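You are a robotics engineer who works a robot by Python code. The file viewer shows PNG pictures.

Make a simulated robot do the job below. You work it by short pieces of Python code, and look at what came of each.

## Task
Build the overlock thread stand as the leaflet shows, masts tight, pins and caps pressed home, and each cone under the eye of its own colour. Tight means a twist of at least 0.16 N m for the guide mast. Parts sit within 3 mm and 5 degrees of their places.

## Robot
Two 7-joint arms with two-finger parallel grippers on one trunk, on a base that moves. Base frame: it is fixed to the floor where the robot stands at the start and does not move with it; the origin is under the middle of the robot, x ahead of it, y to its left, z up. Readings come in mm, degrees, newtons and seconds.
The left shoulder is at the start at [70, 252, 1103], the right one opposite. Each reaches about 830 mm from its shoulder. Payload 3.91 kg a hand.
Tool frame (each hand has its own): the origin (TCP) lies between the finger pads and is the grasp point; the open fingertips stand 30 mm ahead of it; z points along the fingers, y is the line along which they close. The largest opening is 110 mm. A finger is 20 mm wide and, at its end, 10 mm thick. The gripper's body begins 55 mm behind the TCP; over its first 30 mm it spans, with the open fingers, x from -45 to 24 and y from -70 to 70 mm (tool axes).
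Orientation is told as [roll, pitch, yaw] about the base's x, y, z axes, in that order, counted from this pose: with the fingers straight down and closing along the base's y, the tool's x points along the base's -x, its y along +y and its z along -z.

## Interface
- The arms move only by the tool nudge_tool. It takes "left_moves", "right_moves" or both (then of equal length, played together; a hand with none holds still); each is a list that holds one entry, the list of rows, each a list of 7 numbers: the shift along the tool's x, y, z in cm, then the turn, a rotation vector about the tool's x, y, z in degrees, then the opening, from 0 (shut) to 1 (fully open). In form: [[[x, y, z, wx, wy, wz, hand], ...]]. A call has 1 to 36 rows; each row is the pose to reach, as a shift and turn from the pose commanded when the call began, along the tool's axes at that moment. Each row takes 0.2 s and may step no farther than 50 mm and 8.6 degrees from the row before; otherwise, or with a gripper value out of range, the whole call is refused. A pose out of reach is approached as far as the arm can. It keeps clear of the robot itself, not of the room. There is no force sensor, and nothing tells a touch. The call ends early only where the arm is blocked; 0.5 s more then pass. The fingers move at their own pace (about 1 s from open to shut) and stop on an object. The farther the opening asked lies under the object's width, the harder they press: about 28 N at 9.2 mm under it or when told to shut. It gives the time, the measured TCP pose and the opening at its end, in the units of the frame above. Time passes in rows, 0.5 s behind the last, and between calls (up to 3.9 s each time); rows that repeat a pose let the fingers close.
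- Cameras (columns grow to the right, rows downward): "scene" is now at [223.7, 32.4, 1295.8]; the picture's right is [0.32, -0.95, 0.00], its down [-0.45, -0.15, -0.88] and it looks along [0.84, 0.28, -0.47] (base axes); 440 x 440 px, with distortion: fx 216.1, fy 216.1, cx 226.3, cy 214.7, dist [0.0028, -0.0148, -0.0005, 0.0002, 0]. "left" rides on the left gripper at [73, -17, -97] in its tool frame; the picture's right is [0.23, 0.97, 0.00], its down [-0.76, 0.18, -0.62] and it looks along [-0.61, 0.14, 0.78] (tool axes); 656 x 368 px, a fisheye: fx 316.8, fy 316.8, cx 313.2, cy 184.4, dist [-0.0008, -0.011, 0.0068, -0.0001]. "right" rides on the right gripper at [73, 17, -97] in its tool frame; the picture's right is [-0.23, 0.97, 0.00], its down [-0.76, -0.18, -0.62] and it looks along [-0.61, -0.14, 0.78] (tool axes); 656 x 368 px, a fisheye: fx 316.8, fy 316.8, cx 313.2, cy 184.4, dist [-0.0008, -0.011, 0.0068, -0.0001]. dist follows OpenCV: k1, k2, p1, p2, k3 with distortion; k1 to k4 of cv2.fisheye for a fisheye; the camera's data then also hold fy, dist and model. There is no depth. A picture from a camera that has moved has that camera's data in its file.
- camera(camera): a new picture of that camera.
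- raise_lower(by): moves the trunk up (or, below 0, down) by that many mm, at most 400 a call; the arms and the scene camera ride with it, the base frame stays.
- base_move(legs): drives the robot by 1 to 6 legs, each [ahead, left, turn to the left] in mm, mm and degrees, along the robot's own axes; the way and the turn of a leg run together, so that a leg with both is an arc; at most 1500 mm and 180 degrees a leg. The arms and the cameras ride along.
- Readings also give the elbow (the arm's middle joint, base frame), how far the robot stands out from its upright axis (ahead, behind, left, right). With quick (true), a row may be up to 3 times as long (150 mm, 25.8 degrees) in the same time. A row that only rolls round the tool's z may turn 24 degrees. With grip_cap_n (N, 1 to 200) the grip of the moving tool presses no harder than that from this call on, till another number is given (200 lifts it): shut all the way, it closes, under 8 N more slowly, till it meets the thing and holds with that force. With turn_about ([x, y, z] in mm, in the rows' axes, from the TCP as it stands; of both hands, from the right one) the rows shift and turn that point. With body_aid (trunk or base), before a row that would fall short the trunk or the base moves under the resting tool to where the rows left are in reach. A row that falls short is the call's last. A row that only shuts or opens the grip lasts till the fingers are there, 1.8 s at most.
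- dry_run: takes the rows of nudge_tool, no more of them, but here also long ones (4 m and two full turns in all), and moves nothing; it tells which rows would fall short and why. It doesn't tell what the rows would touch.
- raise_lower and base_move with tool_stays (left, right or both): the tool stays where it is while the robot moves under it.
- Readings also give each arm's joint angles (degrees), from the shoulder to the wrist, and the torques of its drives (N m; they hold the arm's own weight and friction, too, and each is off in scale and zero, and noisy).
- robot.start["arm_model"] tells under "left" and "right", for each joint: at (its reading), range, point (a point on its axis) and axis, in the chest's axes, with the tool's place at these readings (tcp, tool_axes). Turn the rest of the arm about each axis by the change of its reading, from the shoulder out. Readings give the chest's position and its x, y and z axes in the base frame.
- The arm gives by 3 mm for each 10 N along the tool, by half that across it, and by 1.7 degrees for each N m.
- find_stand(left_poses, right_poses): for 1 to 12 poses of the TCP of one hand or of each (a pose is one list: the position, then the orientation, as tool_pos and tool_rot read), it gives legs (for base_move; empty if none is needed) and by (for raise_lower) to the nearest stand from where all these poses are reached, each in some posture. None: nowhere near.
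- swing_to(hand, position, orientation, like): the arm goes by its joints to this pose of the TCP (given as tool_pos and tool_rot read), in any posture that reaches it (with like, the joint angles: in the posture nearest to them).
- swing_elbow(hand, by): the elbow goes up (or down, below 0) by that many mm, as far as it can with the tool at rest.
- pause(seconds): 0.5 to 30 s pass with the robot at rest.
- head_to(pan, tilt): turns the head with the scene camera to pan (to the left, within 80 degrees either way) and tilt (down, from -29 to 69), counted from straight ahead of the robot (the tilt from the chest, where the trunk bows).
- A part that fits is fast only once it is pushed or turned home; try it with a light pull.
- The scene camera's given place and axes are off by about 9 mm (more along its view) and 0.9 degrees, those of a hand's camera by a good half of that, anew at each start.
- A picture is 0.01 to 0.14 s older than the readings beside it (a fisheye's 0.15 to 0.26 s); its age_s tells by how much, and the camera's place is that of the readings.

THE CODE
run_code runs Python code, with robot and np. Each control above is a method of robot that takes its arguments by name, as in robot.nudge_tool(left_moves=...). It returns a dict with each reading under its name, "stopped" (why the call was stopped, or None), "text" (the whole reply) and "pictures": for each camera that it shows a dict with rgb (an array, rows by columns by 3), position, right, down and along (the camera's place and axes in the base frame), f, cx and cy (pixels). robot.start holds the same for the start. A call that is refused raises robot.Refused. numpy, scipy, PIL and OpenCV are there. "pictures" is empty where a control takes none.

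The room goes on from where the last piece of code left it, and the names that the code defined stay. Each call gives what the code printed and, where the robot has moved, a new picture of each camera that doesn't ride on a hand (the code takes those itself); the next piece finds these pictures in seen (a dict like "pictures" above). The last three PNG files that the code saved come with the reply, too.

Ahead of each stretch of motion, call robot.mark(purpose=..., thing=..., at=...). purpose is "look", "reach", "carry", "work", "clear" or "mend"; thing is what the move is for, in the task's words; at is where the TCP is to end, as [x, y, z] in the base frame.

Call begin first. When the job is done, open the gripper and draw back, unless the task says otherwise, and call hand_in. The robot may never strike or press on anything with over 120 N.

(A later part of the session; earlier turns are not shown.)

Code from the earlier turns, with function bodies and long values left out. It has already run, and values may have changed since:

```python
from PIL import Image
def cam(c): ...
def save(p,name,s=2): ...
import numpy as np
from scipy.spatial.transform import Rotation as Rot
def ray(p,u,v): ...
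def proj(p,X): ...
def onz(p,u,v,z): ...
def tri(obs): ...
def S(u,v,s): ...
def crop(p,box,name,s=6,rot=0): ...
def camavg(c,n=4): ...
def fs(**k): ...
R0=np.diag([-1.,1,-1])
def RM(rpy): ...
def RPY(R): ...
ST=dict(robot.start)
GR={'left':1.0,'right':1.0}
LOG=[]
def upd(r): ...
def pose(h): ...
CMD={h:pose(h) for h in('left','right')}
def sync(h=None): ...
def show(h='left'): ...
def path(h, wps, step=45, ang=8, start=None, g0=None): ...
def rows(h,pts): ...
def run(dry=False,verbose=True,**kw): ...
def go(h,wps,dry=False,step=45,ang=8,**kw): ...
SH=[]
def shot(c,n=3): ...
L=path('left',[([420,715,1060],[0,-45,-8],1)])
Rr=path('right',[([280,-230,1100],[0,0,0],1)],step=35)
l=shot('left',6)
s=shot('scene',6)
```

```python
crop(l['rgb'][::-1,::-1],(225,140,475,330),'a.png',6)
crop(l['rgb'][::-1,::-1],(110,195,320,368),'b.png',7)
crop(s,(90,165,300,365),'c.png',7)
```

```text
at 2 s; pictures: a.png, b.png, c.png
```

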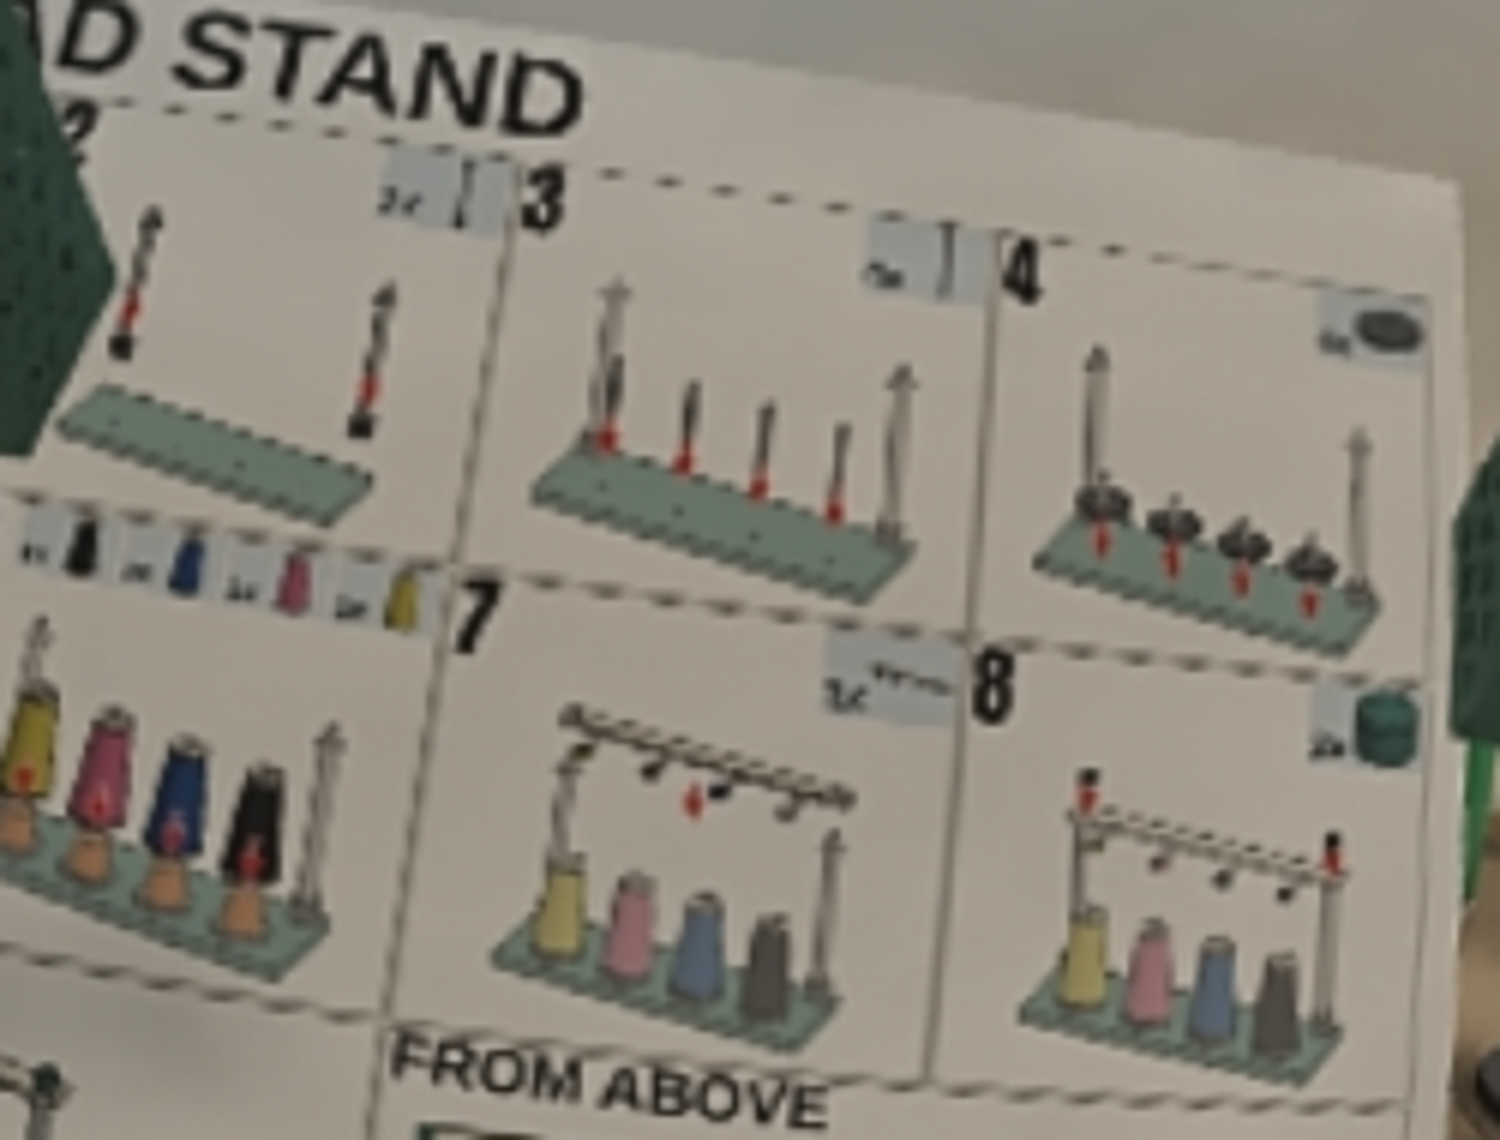

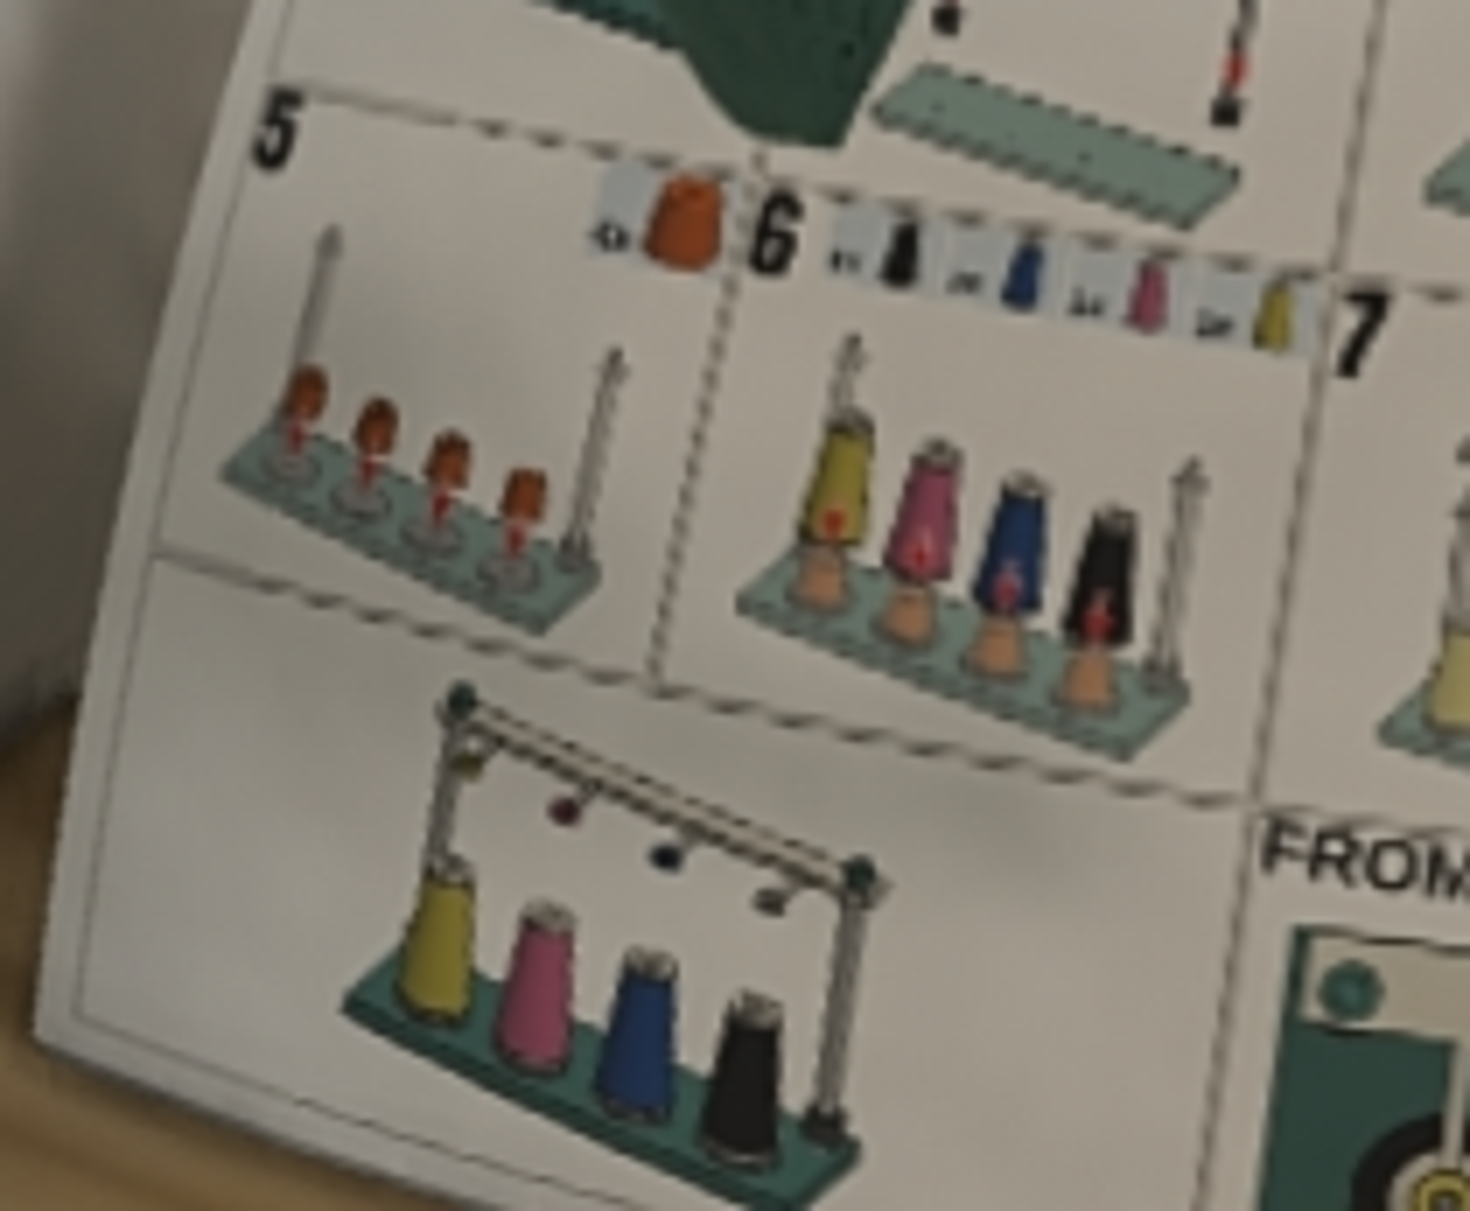

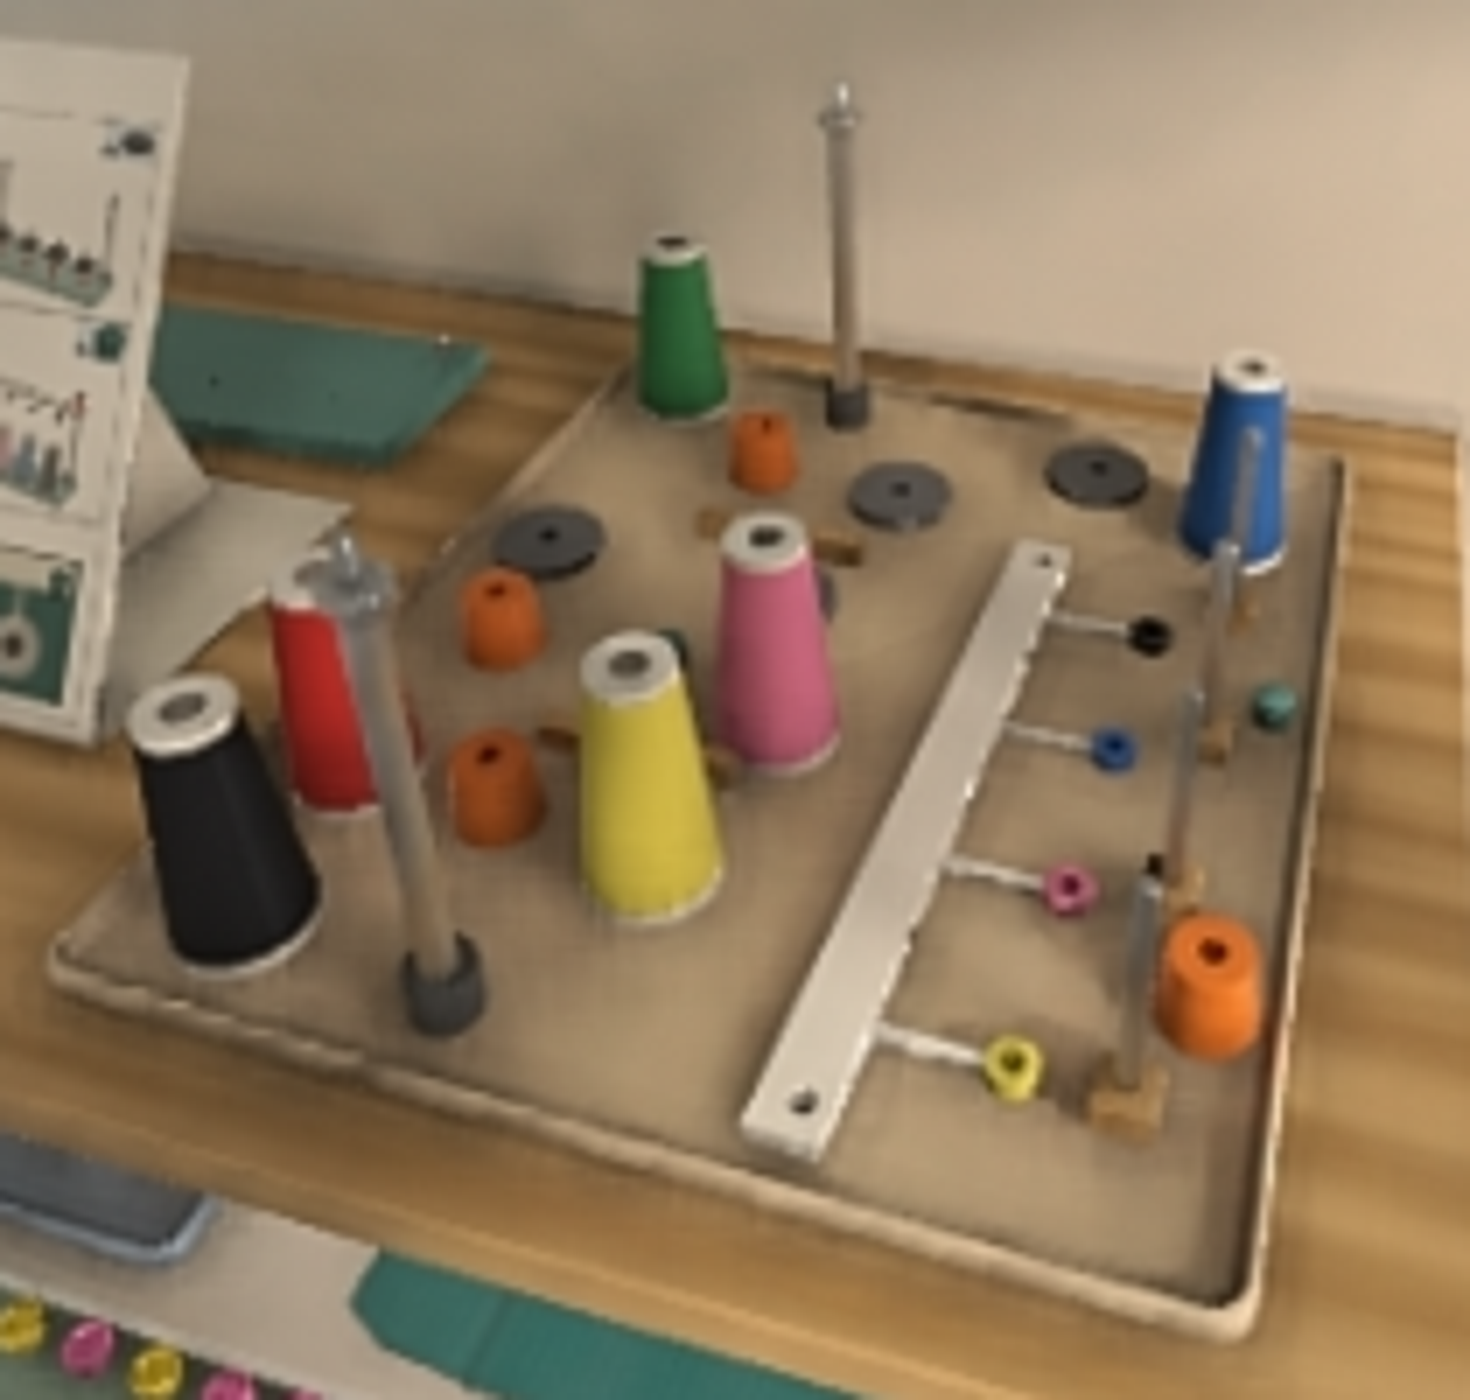

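```python
from scipy.optimize import least_squares
for p in SH: print(p['id'],p['cam'],p['position'])
def grid(p,box,name,s=6,marks=None,rot=False,gs=10,gain=1.0):
    from PIL import ImageDraw
    a=p['rgb'] if isinstance(p,dict) else p
    if gain!=1: a=np.clip(255*(a/255.)**(1/gain),0,255).astype(np.uint8)
    im=Image.fromarray(a).crop(box); im=im.resize((im.width*s,im.height*s),Image.BICUBIC); d=ImageDraw.Draw(im)
    for u in range((box[0]//gs+1)*gs,box[2],gs):
        x=(u-box[0]+.5)*s; d.line([x,0,x,6],fill=(0,255,255)); 
        if u%(2*gs)==0 or s*gs>=60: d.text((x-8,8),str(u),fill=(0,255,255))
    for v in range((box[1]//gs+1)*gs,box[3],gs):
        y=(v-box[1]+.5)*s; d.line([0,y,6,y],fill=(0,255,255)); d.text((8,y-5),str(v),fill=(0,255,255))
    if marks is not None:
        for m in marks:
            pts=np.atleast_2d(m); xy=[((u-box[0]+.5)*s,(v-box[1]+.5)*s) for u,v in pts]
            if len(xy)==1:
                x,y=xy[0]; d.line([x-5,y,x+5,y],fill=(255,0,255)); d.line([x,y-5,x,y+5],fill=(255,0,255))
            else: d.line(xy,fill=(255,0,255))
    im.save(name)
grid(SH[1],(10,50,340,290),'a.png',4)
grid(SH[2],(290,80,656,270),'b.png',4)
grid(SH[3],(0,0,210,140),'c.png',6)
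```

```text
0 scene [ 223.7   32.4 1295.8]
1 left [ 322.3  411.5 1201.2]
2 right [ 225.3   24.1 1243.6]
3 left [ 298.3  717.5 1074.4]
4 scene [ 223.9   32.6 1294.8]
5 right [ 271.9 -231.9 1195.2]
at 2 s; pictures: a.png, b.png, c.png
```

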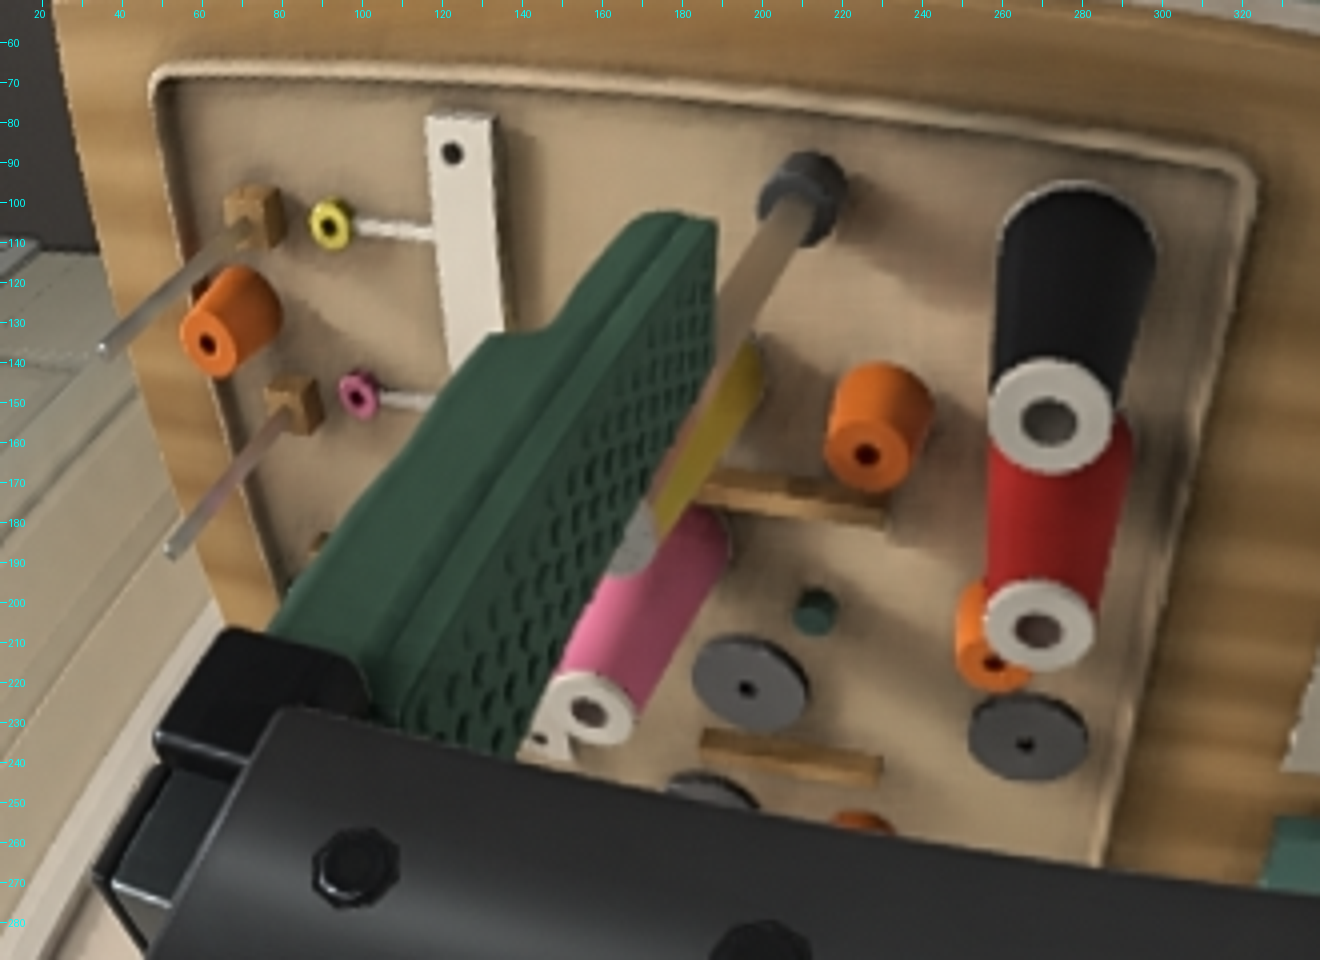

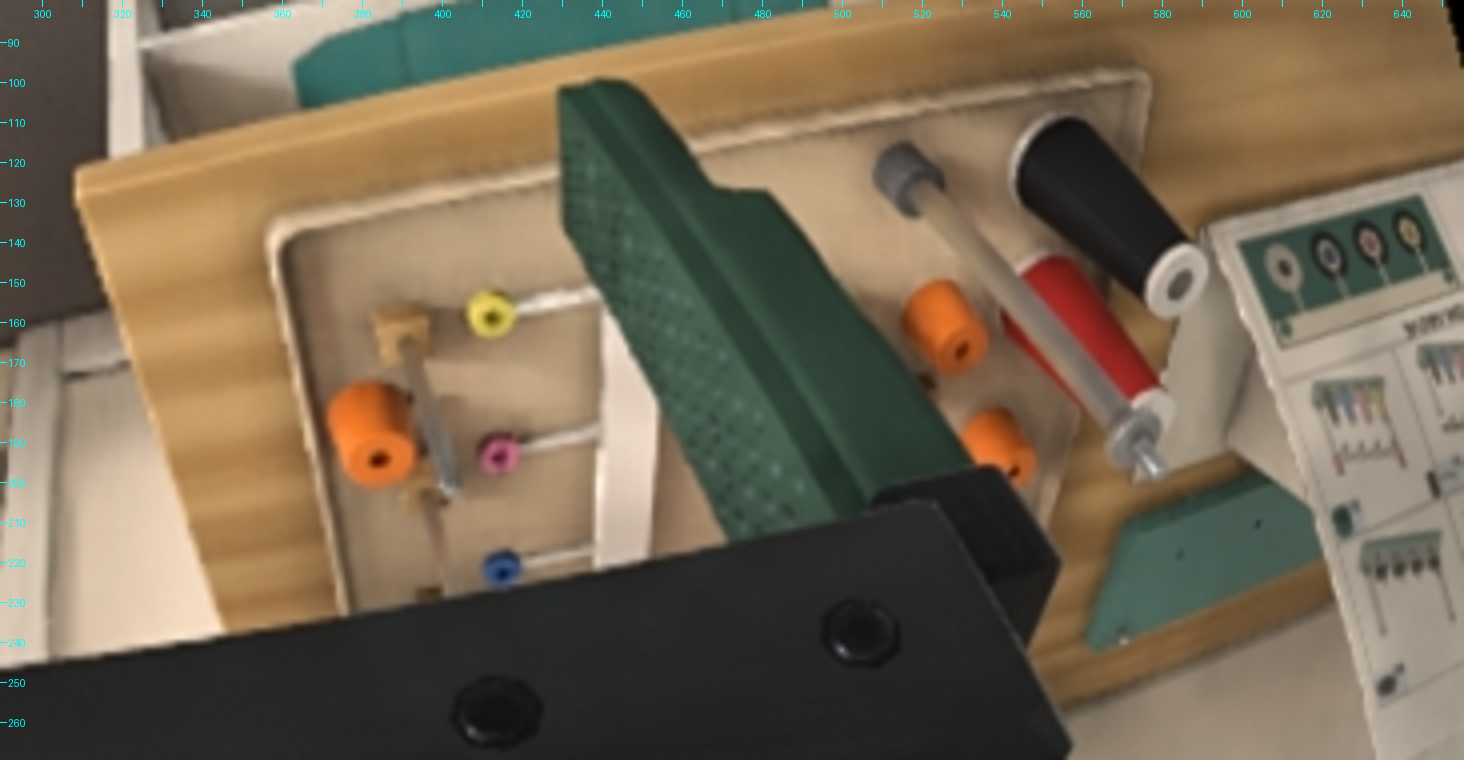

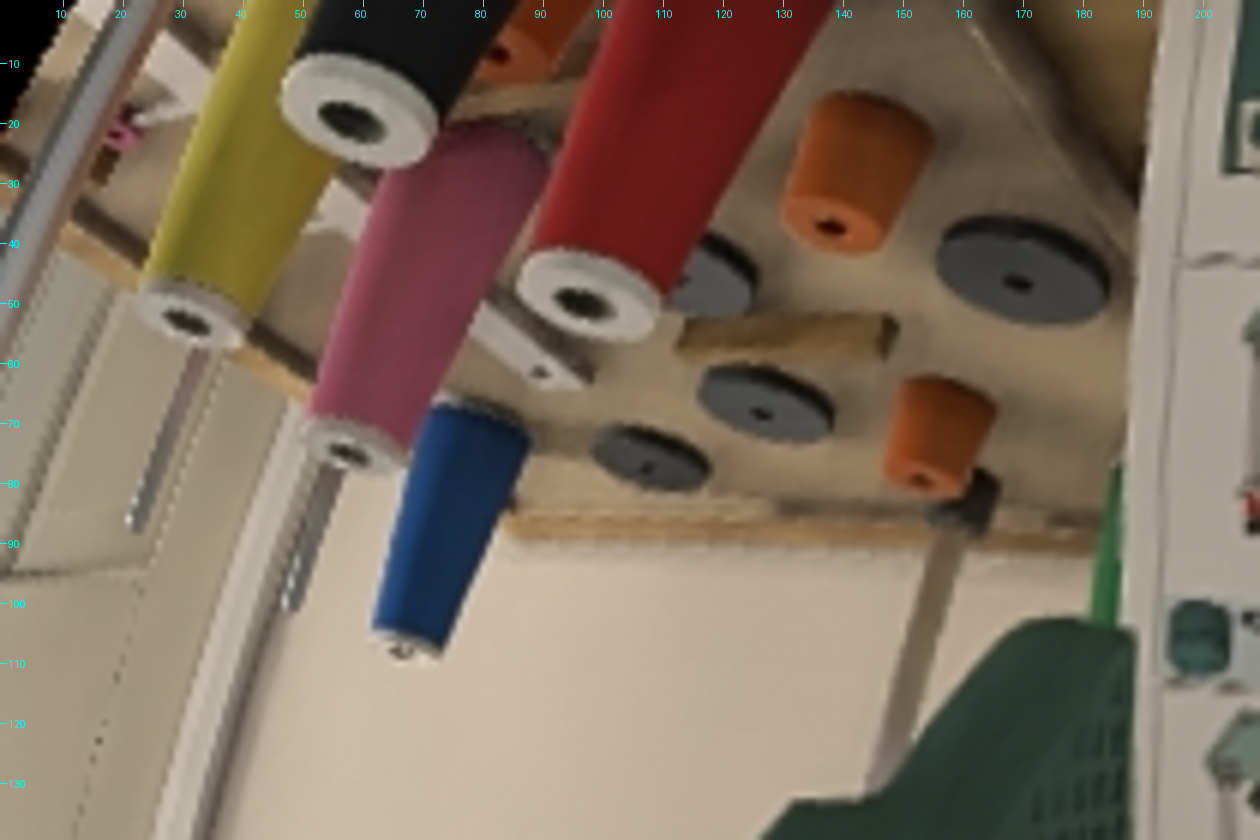

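```python
OBS={}  # (shot id,name)->(u,v)
def add(i,box,s,**pts):
    for n,(x,y) in pts.items(): OBS[(i,n)]=(box[0]+(x+.5)/s-.5,box[1]+(y+.5)/s-.5)
add(1,(10,50),4,bh1=(453,153),eY=(329,227),eP=(357,397),HD=(207,344),HA=(867,455),HB=(993,662),cK=(1051,421),cR=(1038,630),cP=(589,712),bh2=(540,739),d1=(1025,744),d2=(746,689),p1=(104,349),p2=(171,551),cap1=(814,617))
add(2,(290,80),4,eY=(492,317),eP=(500,457),eB=(501,571),HD=(380,458),HA=(961,351),HB=(1012,470),cK=(1179,285),m1=(1152,470),p1=(449,491),h4=(1180,553),h3=(1257,524),sR=(1123,637))
add(3,(0,0),6,cK=(353,121),cR=(583,302),cY=(188,323),cP=(348,454),cB=(403,651),HA=(498,55),HB=(830,227),HC=(921,480),d1=(1018,283),d3=(762,413),d4=(647,468),bh2=(541,372),p3=(134,525),p4=(289,605),eP=(119,137))
add(4,(90,165),7,cK=(182,710),cY=(629,663),cP=(765,538),cB=(1253,368),cG=(674,243),HA=(490,753),HB=(498,591),HC=(767,424),HD=(1213,951),d1=(549,537),d3=(900,489),d4=(1098,468),bh1=(803,1101),bh2=(1045,561),eY=(1012,1061),eP=(1070,885),eB=(1113,745),eK=(1150,632),m1=(343,540),m2=(842,90),h3=(213,381),sR=(443,341),p1=(1152,885),p2=(1194,697),p3=(1228,548),p4=(1252,433),cap2=(1273,700))
DEL={c:np.zeros(6) for c in('scene','left','right')}
DS={}
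def Rc(p): return np.array([p['right'],p['down'],p['along']]).T
def cor(p,d=None,ds=None):
    d=DEL[p['cam']] if d is None else d
    R=Rc(p); U,_,Vt=np.linalg.svd(R); R=U@Vt
    q=dict(p); pos=np.array(p['position'])+R@d[:3]; R2=R@Rot.from_rotvec(np.radians(d[3:])).as_matrix()
    if ds is None: ds=DS.get(p['id'])
    if ds is not None:
        pos=pos+ds[:3]; R2=Rot.from_rotvec(np.radians(ds[3:])).as_matrix()@R2
    q['position']=pos; q['right'],q['down'],q['along']=R2.T; return q
PT={}
ZG={'cone':['cK','cR','cY','cP','cB','cG'],'hold':['HA','HB','HC','HD'],'disc':['d1','d2','d3','d4'],'pin':['p1','p2','p3','p4'],'mast':['m1','m2'],'bar':['bh1','bh2'],'eye':['eY','eP','eB','eK'],'cap':['cap1','cap2'],'hole':['h1','h2','h3','h4'],'stud':['sL','sR']}
EXTRA=[]
SIGS={'left':(0.7,0.12),'right':(0.7,0.12),'scene':(1.0,0.15)}
def BA(verbose=True,pxs=0.5):
    from scipy.sparse import lil_matrix
    names=sorted({n for i,n in OBS}); ids=sorted({i for i,n in OBS}); cams=['scene','left','right']
    for n in names:
        if n not in PT:
            o=[(cor(SH[i]),*OBS[(i,m)]) for i,m in OBS if m==n]
            PT[n]=tri(o)[0] if len(o)>1 else onz(*o[0],850)
            if not(600<PT[n][2]<1300): PT[n]=onz(*o[0],850)
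    ni={n:k for k,n in enumerate(names)}
    byid={i:([ni[n] for j,n in OBS if j==i],np.array([OBS[(j,n)] for j,n in OBS if j==i])) for i in ids}
    x0=np.concatenate([DEL[c] for c in cams]+[DS.get(i,np.zeros(6)) for i in ids]+[PT[n] for n in names])
    o1=18; o2=18+6*len(ids)
    def f(x):
        D={c:x[6*k:6*k+6] for k,c in enumerate(cams)}; X=x[o2:].reshape(-1,3); r=[]
        for k,i in enumerate(ids):
            ds=x[o1+6*k:o1+6*k+6]; c=SH[i]['cam']
            r.append(((np.atleast_2d(proj(cor(SH[i],D[c],ds),X[byid[i][0]]))-byid[i][1])/pxs).ravel())
        for k,i in enumerate(ids):
            ds=x[o1+6*k:o1+6*k+6]; a,b=SH[i].get('sig',SIGS[SH[i]['cam']]); r.append(ds/np.array([a,a,a,b,b,b]))
        r.append(D['scene']/np.array([5,5,9,.6,.6,.6])); r.append(D['left']/np.array([3,3,4,.35,.35,.35])); r.append(D['right']/np.array([3,3,4,.35,.35,.35]))
        for g,m in ZG.items():
            z=np.array([X[ni[n],2] for n in m if n in ni])
            if len(z)>1: r.append((z-z.mean())/0.3)
        for e in EXTRA: r.append(np.atleast_1d(e({n:X[k] for n,k in ni.items()},D)))
        r.append((X[:,2]-880)/500)
        return np.concatenate(r)
    sol=least_squares(f,x0,loss='soft_l1',f_scale=2,x_scale='jac',max_nfev=40); x=sol.x
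    cov=np.linalg.pinv(sol.jac.T@sol.jac); sd=np.sqrt(np.diag(cov))
    for k,c in enumerate(cams): DEL[c]=x[6*k:6*k+6].copy()
    for k,i in enumerate(ids): DS[i]=x[o1+6*k:o1+6*k+6].copy()
    for n,k in ni.items(): PT[n]=x[o2+3*k:o2+3*k+3].copy()
    with np.printoptions(precision=2):
        for k,c in enumerate(cams): print(c,DEL[c],'+-',sd[6*k:6*k+6])
        for i in ids:
            e=np.atleast_2d(proj(cor(SH[i]),np.array([PT[names[k]] for k in byid[i][0]])))-byid[i][1]; en=np.linalg.norm(e,axis=1)
            if verbose: print(' shot',i,SH[i]['cam'],'rms %.2f'%np.sqrt((en**2).mean()),DS[i],[(names[k],round(a,1)) for k,a in zip(byid[i][0],en) if a>1.3])
    if verbose:
        for n,k in ni.items(): print(n,PT[n],sd[o2+3*k:o2+3*k+3])
BA()
for p in SH:
    if 'tool' in p: print(p['cam'],p['tool'][1].T@(p['position']-p['tool'][0]),p['cmd'][1].T@(p['position']-p['cmd'][0]))
```

```text
scene [-2.8  12.58 10.24 -0.89  0.07 -0.43] +- [3.06 3.36 3.26 0.29 0.31 0.24]
left [ 0.85 -0.1   2.28  0.    0.56  0.28] +- [2.72 2.03 2.17 0.19 0.23 0.17]
right [-1.49  2.41 -3.56 -0.38 -0.02 -0.4 ] +- [2.67 2.44 3.   0.26 0.26 0.22]
 shot 1 left rms 0.23 [-0.05  0.07 -0.02  0.1  -0.01 -0.01] []
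 shot 2 right rms 0.19 [ 0.01 -0.08  0.15 -0.04 -0.03  0.03] []
 shot 3 left rms 0.22 [ 0.07 -0.03  0.03 -0.03  0.03 -0.02] []
 shot 4 scene rms 0.19 [-0.08  0.09 -0.33 -0.04  0.03  0.01] []
HA [595.8 355.5 837.5] [2.5 2.7 2.3]
HB [687.1 413.  837.5] [3.  2.9 2.3]
HC [862.5 357.8 837.5] [4.3 3.4 2.3]
HD [596.4  63.4 837.5] [2.6 2.9 2.3]
bh1 [512.6 183.6 812.8] [2.5 2.7 2.6]
bh2 [825.3 187.7 812.8] [4.1 3.4 2.6]
cB [882.6 101.8 910.5] [4.5 3.8 2.1]
cG [916.5 436.2 910.5] [6.5 4.9 2.1]
cK [518.  416.8 910.5] [2.2 2.7 2.1]
cP [676.3 268.  910.6] [2.7 2.8 2.1]
cR [595.6 424.8 910.6] [2.4 2.7 2.1]
cY [590.2 281.7 910.6] [2.5 2.8 2.1]
cap1 [637.4 347.3 880. ] [347.7  72.5 353.6]
cap2 [683.   59.4 880. ] [405.6  20.8 353.6]
d1 [759.9 433.6 813.8] [3.6 3.1 2.5]
d2 [755.7 302.3 813.8] [3.6 3.1 2.5]
d3 [859.6 278.5 813.8] [4.3 3.5 2.5]
d4 [915.1 182.2 813.8] [4.8 3.8 2.5]
eB [709.4 123.7 812.7] [3.5 3.1 2.6]
eK [788.1 125.4 812.8] [4.6 3.6 2.6]
eP [630.4 122.9 812.7] [2.9 2.9 2.6]
eY [549.7 121.5 812.8] [2.5 2.7 2.6]
h3 [803.5 679.1 835.2] [57.2 64.2 42.1]
h4 [808.4 602.2 835.2] [58.6 57.9 42.1]
m1 [535.9 345.6 988.3] [17.  17.4 14.7]
m2 [984.6 358.5 988.3] [39.2 16.9 14.7]
p1 [550.3  80.6 912.4] [2.4 2.7 2.3]
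p2 [640.   84.5 912.3] [2.7 3.  2.3]
p3 [729.   87.7 912.4] [3.5 3.3 2.3]
p4 [818.2  91.9 912.4] [4.1 3.6 2.3]
sR [899.6 594.9 826. ] [69.3 58.1 44.7]
left [ 71.3 -15.4 -95. ] [ 71.3 -15.4 -95. ]
right [ 72.7  16.6 -98.9] [ 72.7  16.6 -98.9]
left [ 72.9 -15.4 -96.3] [ 75.3 -14.5 -95.6]
right [ 74.3  18.1 -95.6] [ 73.1  18.1 -95.2]
at 2 s; pictures: none, as the robot has not moved
```

```python
OBS[(3,'lTR')]=(186.75,197.25); OBS[(3,'lBL')]=(539.75,24.25)
OBS[(1,'lTL')]=(555.9,341.5); OBS[(1,'lBL')]=(545.5,192.5); OBS[(1,'lBR')]=(356.5,161.5)
add(4,(0,0),3,lTR=(351,520),lTL=(50,489),lBL=(15,742),lBR=(308,811))
add(4,(90,165),7,easel=(352,507)); add(1,(0,0),2,easel=(663,485))
BA(False)
for n in ['lTR','lTL','lBL','lBR','easel']: print(n,PT[n],[np.round(proj(cor(SH[i]),PT[n])-OBS[(i,m)],1) for i,m in OBS if m==n])
s4=cor(SH[4]); l1=cor(SH[1]); l3=cor(SH[3]); r2=cor(SH[2])
for n,p,u,v,k in [('FR',l1,48,97,2),('FR',r2,618,250,2),('FR',s4,908,1158,3),('FL',l1,1193,275,2),('left edge',l1,1105,425,2),('back',s4,345,603,3),('back',s4,897,682,3),('front',s4,0,880,3)]:
    print(n,onz(p,*S(u,v,k),800))
print('left edge',onz(l3,655-40,367-360,800),onz(l3,655-118,367-296,800))
for z in (815,820):
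  print([onz(s4,*OBS[(4,n)],z) for n in('h3','sR')],[onz(r2,*OBS[(2,n)],z) for n in('h3','h4','sR')])
print('wall floor',onz(l1,*S(900,95,2),0),onz(l1,*S(925,0,2),0),onz(s4,*S(170,1150,3),0),onz(s4,*S(20,1315,3),0))
print('shelf foot',onz(s4,*S(170,1150,3),0),onz(r2,*S(640,88,2),0),onz(r2,*S(1095,22,2),0))
print('m2 foot',onz(s4,90+846/7,165+418/7,806),'m1 foot',onz(s4,90+444/7,165+1010/7,806),onz(l1,211.5,96,806))
```

```text
scene [-3.38 13.29  9.8  -0.79  0.02 -0.48] +- [2.74 3.28 3.11 0.27 0.28 0.21]
left [ 0.52 -0.52  0.75 -0.03  0.76  0.23] +- [2.57 1.94 1.89 0.18 0.19 0.16]
right [-1.15  2.05 -3.8  -0.41  0.03 -0.44] +- [2.59 2.39 2.99 0.25 0.25 0.22]
lTR [ 719.4  553.3 1067.2] [array([0., 0.]), array([0., 0.])]
lTL [ 697.8  980.8 1065.8] [array([-0.1, -0.1]), array([-0. , -0.2])]
lBL [543.1 962.9 808. ] [array([-0. , -0.2]), array([0.3, 0.3]), array([0.2, 0.1])]
lBR [567.9 544.4 811.5] [array([-0.1,  0.2]), array([-0.1,  0.3])]
easel [760.7 559.6 804.2] [array([ 0.1, -0.3]), array([ 0. , -0.2])]
FR [461.3 -35.5 800. ]
FR [456.5 -38.7 800. ]
FR [458.8 -39.8 800. ]
FL [ 389.1 1020.3  800. ]
left edge [ 592.1 1045.   800. ]
back [988.8 892.4 800. ]
back [1040.8   -8.2  800. ]
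front [409.  755.6 800. ]
left edge [ 459.7 1028.6  800. ] [ 649.  1041.8  800. ]
[array([828.8, 710.9, 815. ]), array([917.7, 610.9, 815. ])] [array([831.9, 712.9, 815. ]), array([836.8, 632.3, 815. ]), array([916.9, 612.1, 815. ])]
[array([822.3, 703.6, 820. ]), array([910.2, 604.7, 820. ])] [array([824.9, 704.9, 820. ]), array([829.7, 625.3, 820. ]), array([908.9, 605.3, 820. ])]
wall floor [ 447.6 1025.8    0. ] [ 241.4 1002.6    0. ] [ 446.3 1013.5    0. ] [ 181.5 1025.3    0. ]
shelf foot [ 446.3 1013.5    0. ] [521.4 -23.5   0. ] [ 466.  1026.9    0. ]
m2 foot [927.6 337.9 806. ] m1 foot [506.4 320.8 806. ] [509.6 320.5 806. ]
at 2 s; pictures: none, as the robot has not moved
```

```python
print(ST['text'])
save(SH[5],'a.png',2)
fs(left_poses=[[900,910,990,0,0,0],[915,600,990,0,0,0],[820,870,860,0,0,0],[508,320,970,0,0,0],[928,338,970,0,0,0]])
fs(left_poses=[[900,910,990,0,0,0],[915,600,990,0,0,0],[820,870,860,0,0,0],[508,320,970,0,0,0],[928,338,970,0,0,0],[818,92,890,0,0,0],[550,80,890,0,0,0]])
fs(left_poses=[[820,870,860,0,0,0],[915,182,835,0,0,0],[883,102,890,0,0,0],[550,80,890,0,0,0]])
fs(left_poses=[[820,870,860,0,0,0],[915,182,835,0,-20,-45],[883,102,890,0,-20,-45],[550,80,890,0,0,0]])
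```

```text
time: 2.1
left_tool_pos: [418.9, 716.0, 1058.1]
left_tool_rot: [0.2, -45.1, -8.2]
left_width: 110.2
left_joint angles: [87.6, 105.9, -54.0, 77.7, 123.7, -59.5, -39.2]
left_joint torques: [3.52, 10.29, 8.2, -1.47, 0.17, 0.73, 0.04]
left_elbow: [23.4, 579.9, 1151.1]
right_tool_pos: [346.2, -250.0, 1099.6]
right_tool_rot: [0.0, 0.0, 0.0]
right_width: 109.9
right_joint angles: [140.7, 59.1, -75.0, 128.4, -59.6, 107.9, -104.3]
right_joint torques: [12.37, -1.93, 5.6, -2.64, 0.17, 0.09, -0.03]
right_elbow: [248.5, -521.5, 1178.8]
left joints allow a turn about the tool's z of: [130.0, -230.0]
right joints allow a turn about the tool's z of: [280.0, -70.0]
trunk travel left (down, up): [-367.0, 147.0]
robot x, y, heading: [3.8, 2.9, 0.0]
stands out: [456.0, 302.0, 793.0, 591.0]
chest position: [53.1, 0.5, 1111.6]
chest axes: [[0.8694, 0.0, -0.4941], [0.0, 1.0, -0.0001], [0.4941, 0.0001, 0.8694]]
head pan, tilt: [18.5, 28.3]
legs: None
by: None
legs: None
by: None
legs: [[150.0, 375.0, 0.0], [0.0, 0.0, -60.0]]
by: -100.0
legs: [[150.0, 375.0, 0.0], [0.0, 0.0, -60.0]]
by: -100.0
at 2 s; pictures: scene, a.png
```

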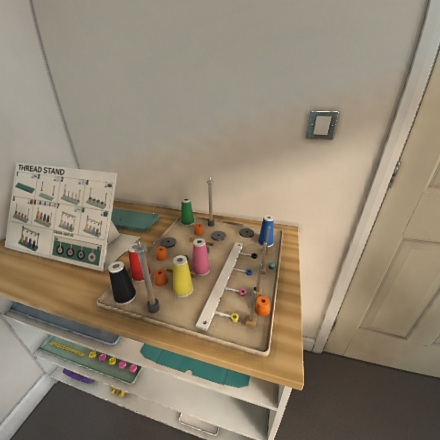

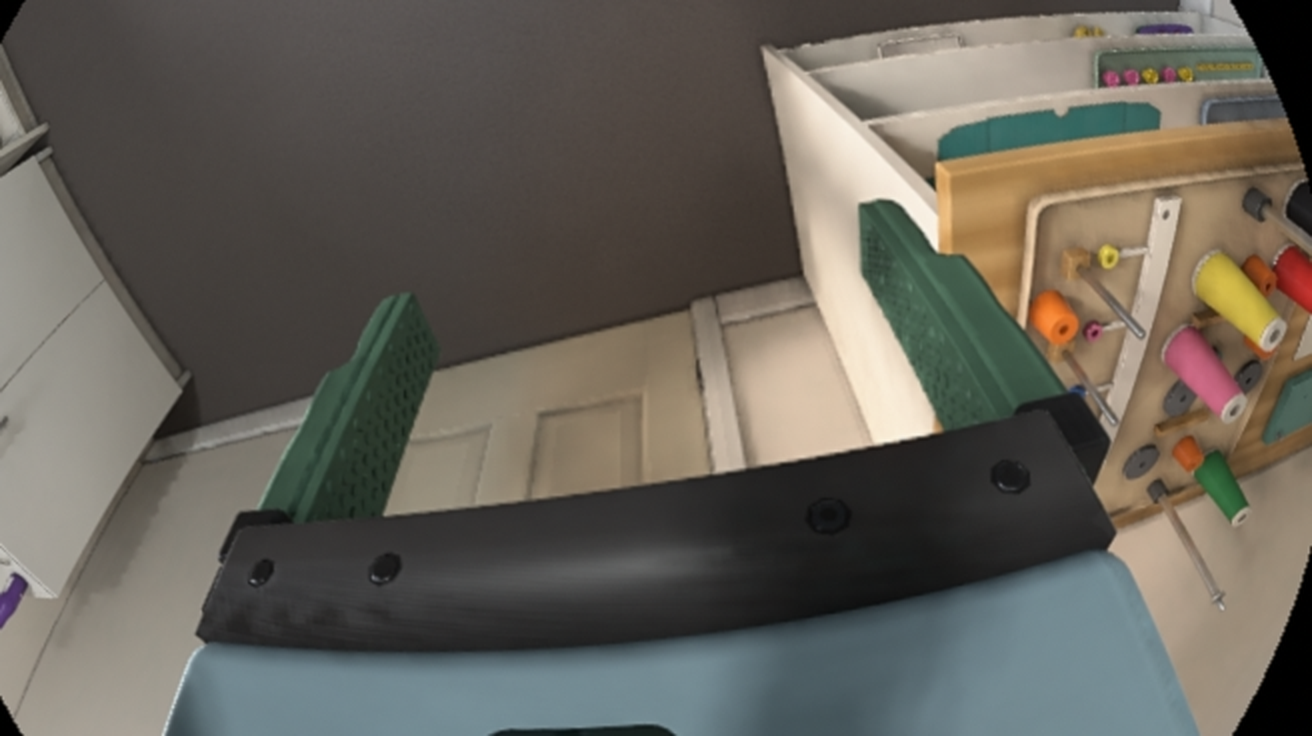

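```python
grid(SH[5],(500,85,656,320),'a.png',6)
grid(SH[5],(300,0,500,245),'b.png',5)
grid(SH[4],(240,90,440,400),'c.png',4)
```

```text
at 2 s; pictures: a.png, b.png, c.png
```

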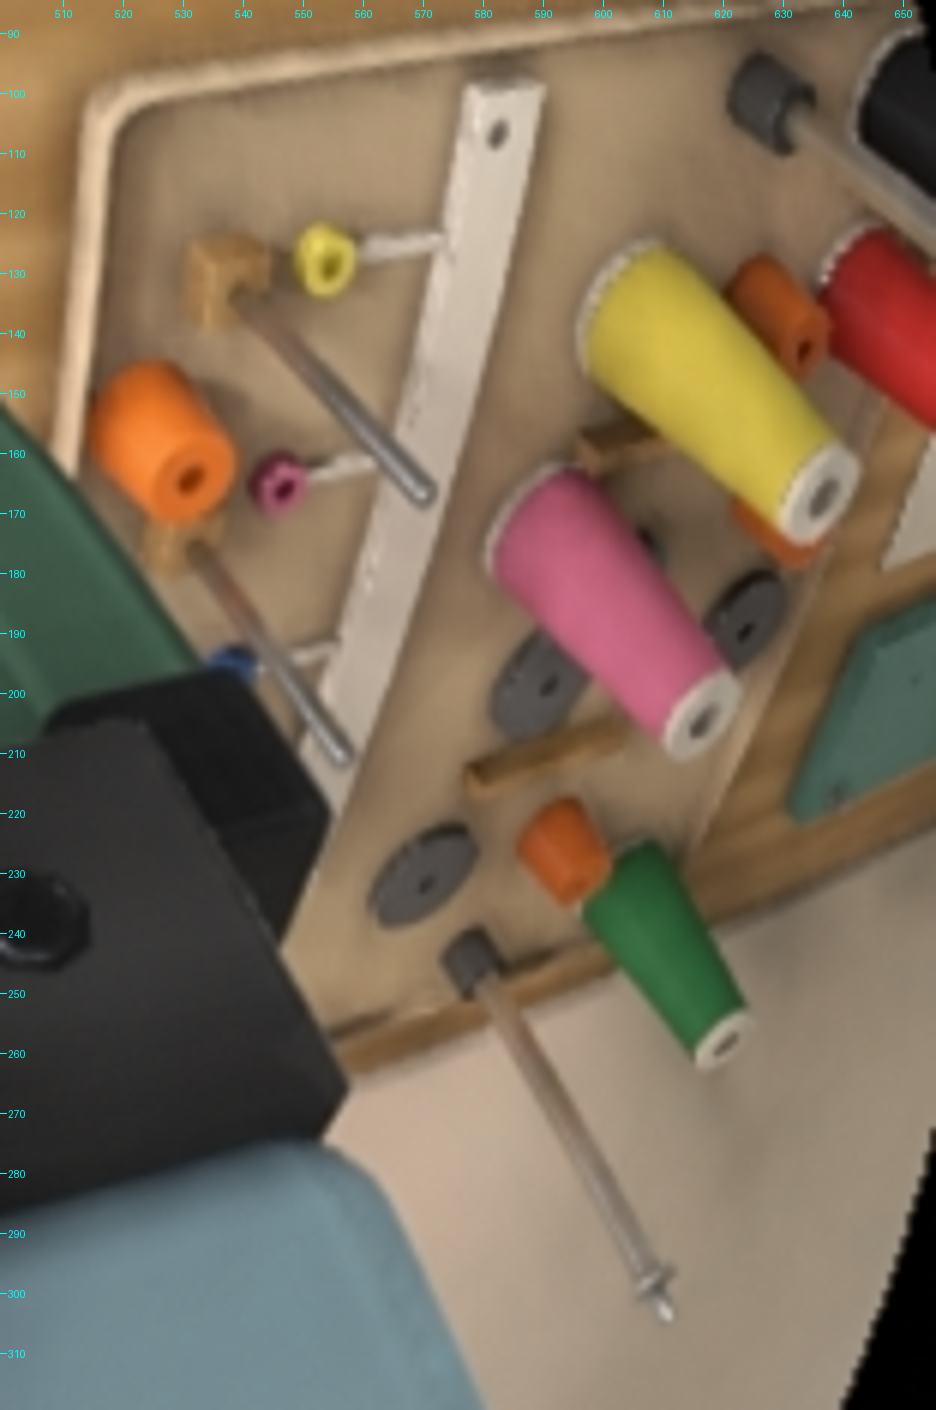

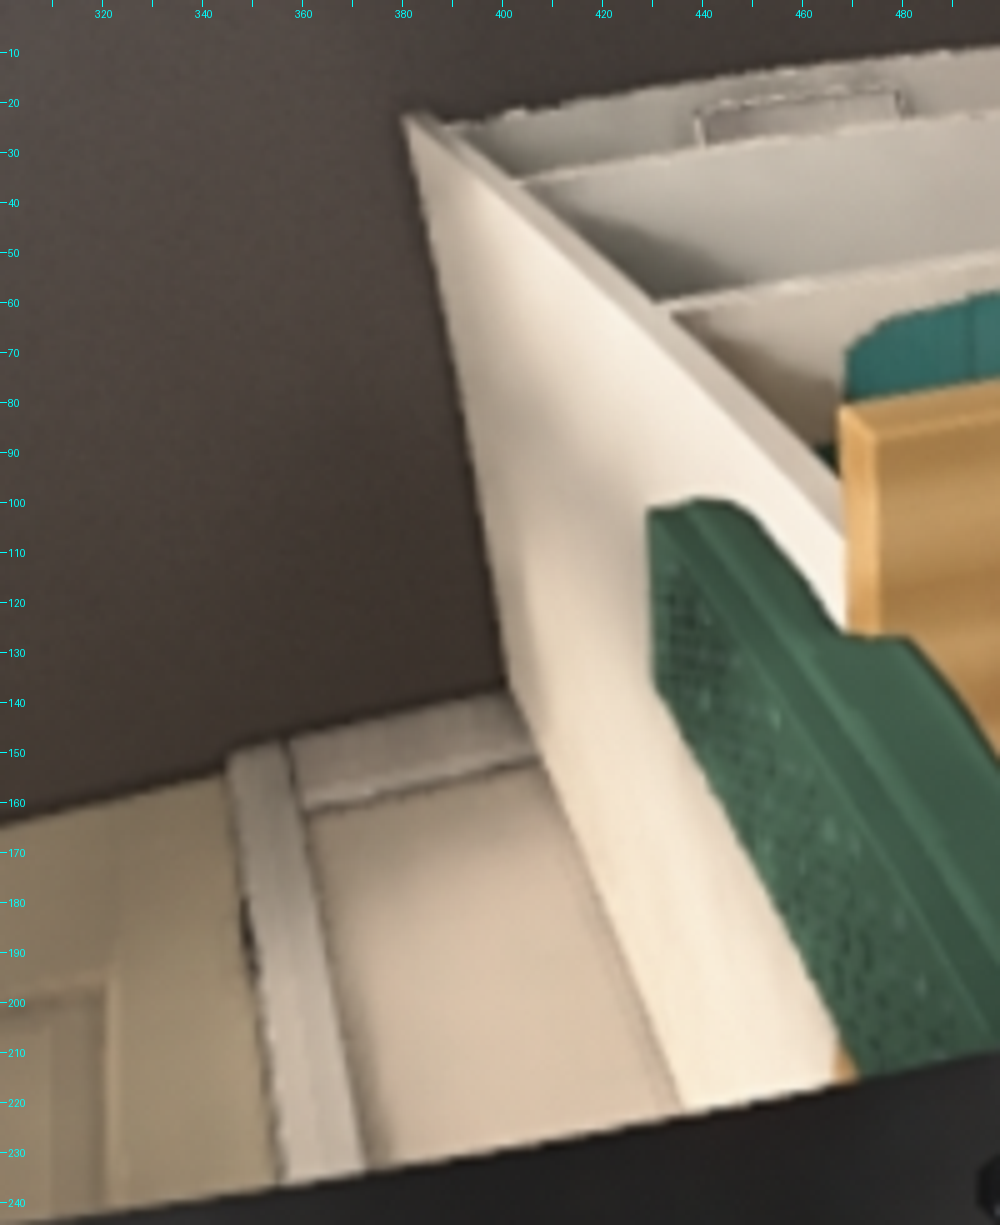

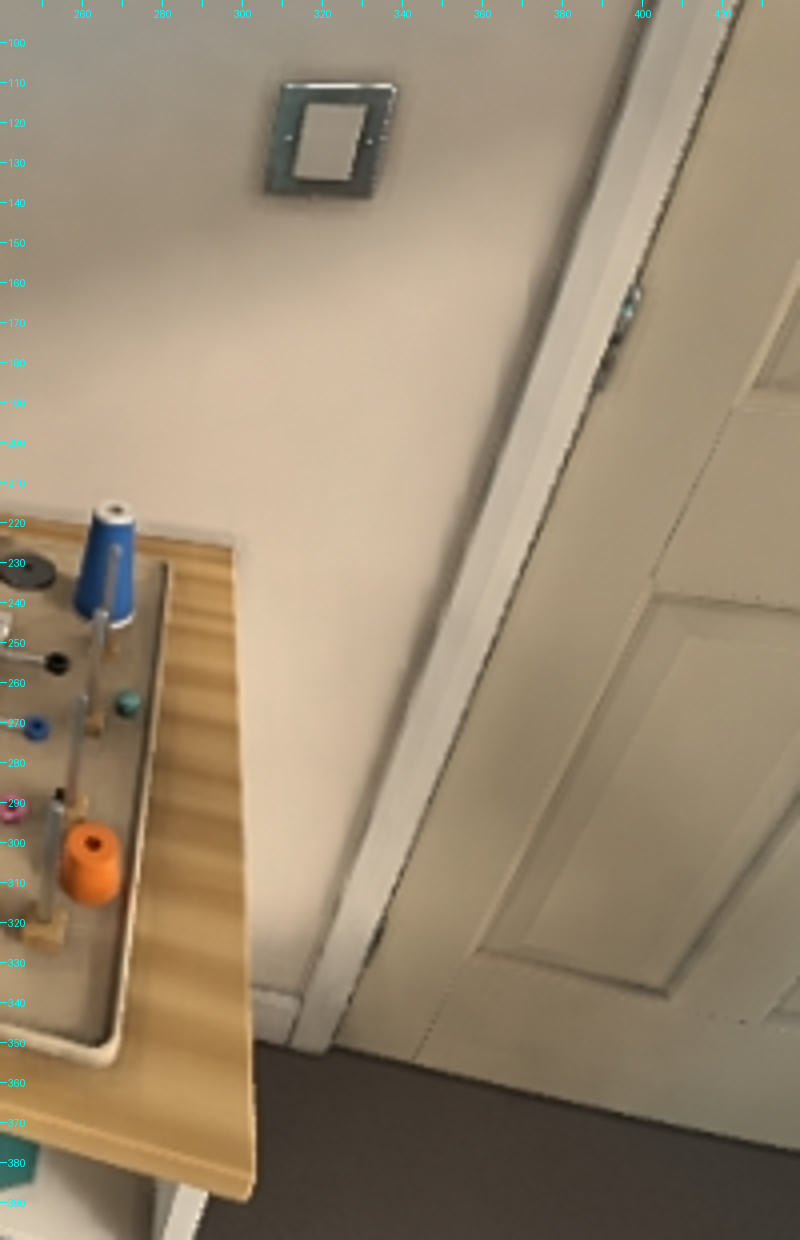

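```python
add(5,(500,85),6,bh1=(497,134),eY=(329,266),eP=(284,487),HD=(190,480),HA=(804,349),p1=(424,494),p2=(342,758),cY=(823,494),cP=(701,720),cG=(727,1044),d1=(745,630),d2=(549,683),d3=(426,884),m2=(667,1314),h4=(915,679),sR=(838,797))
BA()
r5=cor(SH[5]); s4=cor(SH[4])
print('skirting',onz(r5,300+505/5,690/5,0),onz(r5,300+290/5,740/5,0),'door',onz(r5,300+225/5,772/5,0),onz(r5,300,825/5,0))
print('skirting',onz(s4,240+258/4,90+1042/4,0),'door',onz(s4,240+335/4,90+1047/4,0),onz(s4,439,90+1150/4,0))
print('cab front foot',onz(r5,300+403/5,117/5,0))
print('table back',onz(r5,500+350/6,85+1078/6,800),onz(r5,655,85+828/6,800),onz(s4,240+232/4,90+547/4,800),onz(s4,115,201,800))
# wall corner line in the scene
for u,v in [(31,0),(55,92),(79,168)]:
    o,d=ray(s4,u,v); print(np.degrees(np.arctan2(d[1],d[0])),o+d*(1062-o[1])/d[1])
```

```text
scene [-3.15 15.65 10.41 -0.67  0.03 -0.45] +- [2.57 2.94 2.67 0.25 0.25 0.2 ]
left [ 0.13 -1.09  0.89 -0.05  0.69  0.26] +- [2.49 1.91 1.84 0.17 0.18 0.15]
right [-0.47  3.37 -4.15 -0.2  -0.08 -0.37] +- [2.44 2.39 2.38 0.19 0.19 0.18]
 shot 1 left rms 0.22 [-0.06  0.04  0.01  0.15 -0.   -0.02] []
 shot 2 right rms 0.27 [-0.13  0.02  0.1  -0.05 -0.03  0.06] []
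 shot 3 left rms 0.26 [ 0.06 -0.05 -0.02 -0.07  0.02 -0.03] []
 shot 4 scene rms 0.26 [-0.1   0.09 -0.36 -0.03  0.03  0.01] []
 shot 5 right rms 0.29 [ 0.17 -0.06  0.09  0.01  0.01 -0.03] []
HA [594.7 355.8 837.7] [2.4 2.5 2. ]
HB [686.  413.3 837.7] [2.7 2.6 2. ]
HC [861.6 358.3 837.6] [3.8 3.  2. ]
HD [595.5  64.  837.6] [2.4 2.5 2. ]
bh1 [511.9 183.7 812.8] [2.3 2.4 2.2]
bh2 [824.6 188.3 812.9] [3.6 2.9 2.2]
cB [882.1 102.6 910.4] [3.9 3.2 1.9]
cG [918.  438.9 910.4] [4.7 4.2 1.9]
cK [517.1 416.7 910.4] [2.1 2.5 1.9]
cP [675.9 267.7 910.4] [2.5 2.5 1.9]
cR [594.7 424.7 910.4] [2.3 2.5 1.9]
cY [588.8 282.1 910.4] [2.3 2.6 1.9]
cap1 [636.7 347.3 880. ] [347.9  71.1 353.6]
cap2 [681.8  60.2 880. ] [408.6  21.6 353.6]
d1 [759.1 433.9 814. ] [3.1 2.8 2.1]
d2 [754.9 302.7 814. ] [3.  2.7 2.2]
d3 [859.9 278.5 814. ] [3.5 2.9 2.2]
d4 [914.6 183.  814. ] [4.1 3.3 2.2]
eB [707.8 124.3 813.1] [3.2 2.7 2.2]
eK [787.3 126.2 813.1] [4.2 3.2 2.2]
eP [628.9 123.8 813.1] [2.6 2.5 2.1]
eY [548.7 122.1 813.1] [2.4 2.4 2.1]
easel [760.3 558.4 804.3] [5.  3.5 4.2]
h3 [832.3 712.8 813.2] [8.1 8.9 5.6]
h4 [838.4 632.9 813.2] [8.  8.9 5.5]
lBL [543.7 962.2 807.6] [4.5 5.  3.4]
lBR [568.1 543.7 810.9] [3.2 3.2 3.8]
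lTL [ 696.2  976.7 1066.2] [10.6 16.7  4.4]
lTR [ 719.   552.3 1066.9] [2.8 2.8 2.1]
m1 [ 509.1  319.3 1010.9] [3.6 3.9 3.1]
m2 [ 926.8  335.2 1010.9] [7.  5.1 3.1]
p1 [548.6  81.5 912.8] [2.2 2.4 2. ]
p2 [638.4  85.2 912.7] [2.4 2.5 2. ]
p3 [728.   88.6 912.7] [3.1 2.9 2. ]
p4 [817.3  92.9 912.8] [3.6 3.1 2. ]
sR [902.7 599.2 821.9] [8.1 7.6 5.1]
skirting [1040.6   -8.7    0. ] [1053.4 -208.6    0. ] door [1075. -272.    0.] [1087.2 -486.1    0. ]
skirting [1036.9 -172.6    0. ] door [1064.6 -277.5    0. ] [1102.6 -861.5    0. ]
cab front foot [518.4 -34.7   0. ]
table back [1032.6  317.1  800. ] [1014.9  807.4  800. ] [1040.8   -5.7  800. ] [986.9 887.6 800. ]
53.398056000490904 [ 986.3 1062.  1599. ]
53.48852056267718 [ 983.8 1062.  1285.9]
53.4778176553092 [ 984.1 1062.   954.4]
at 2 s; pictures: none, as the robot has not moved
```

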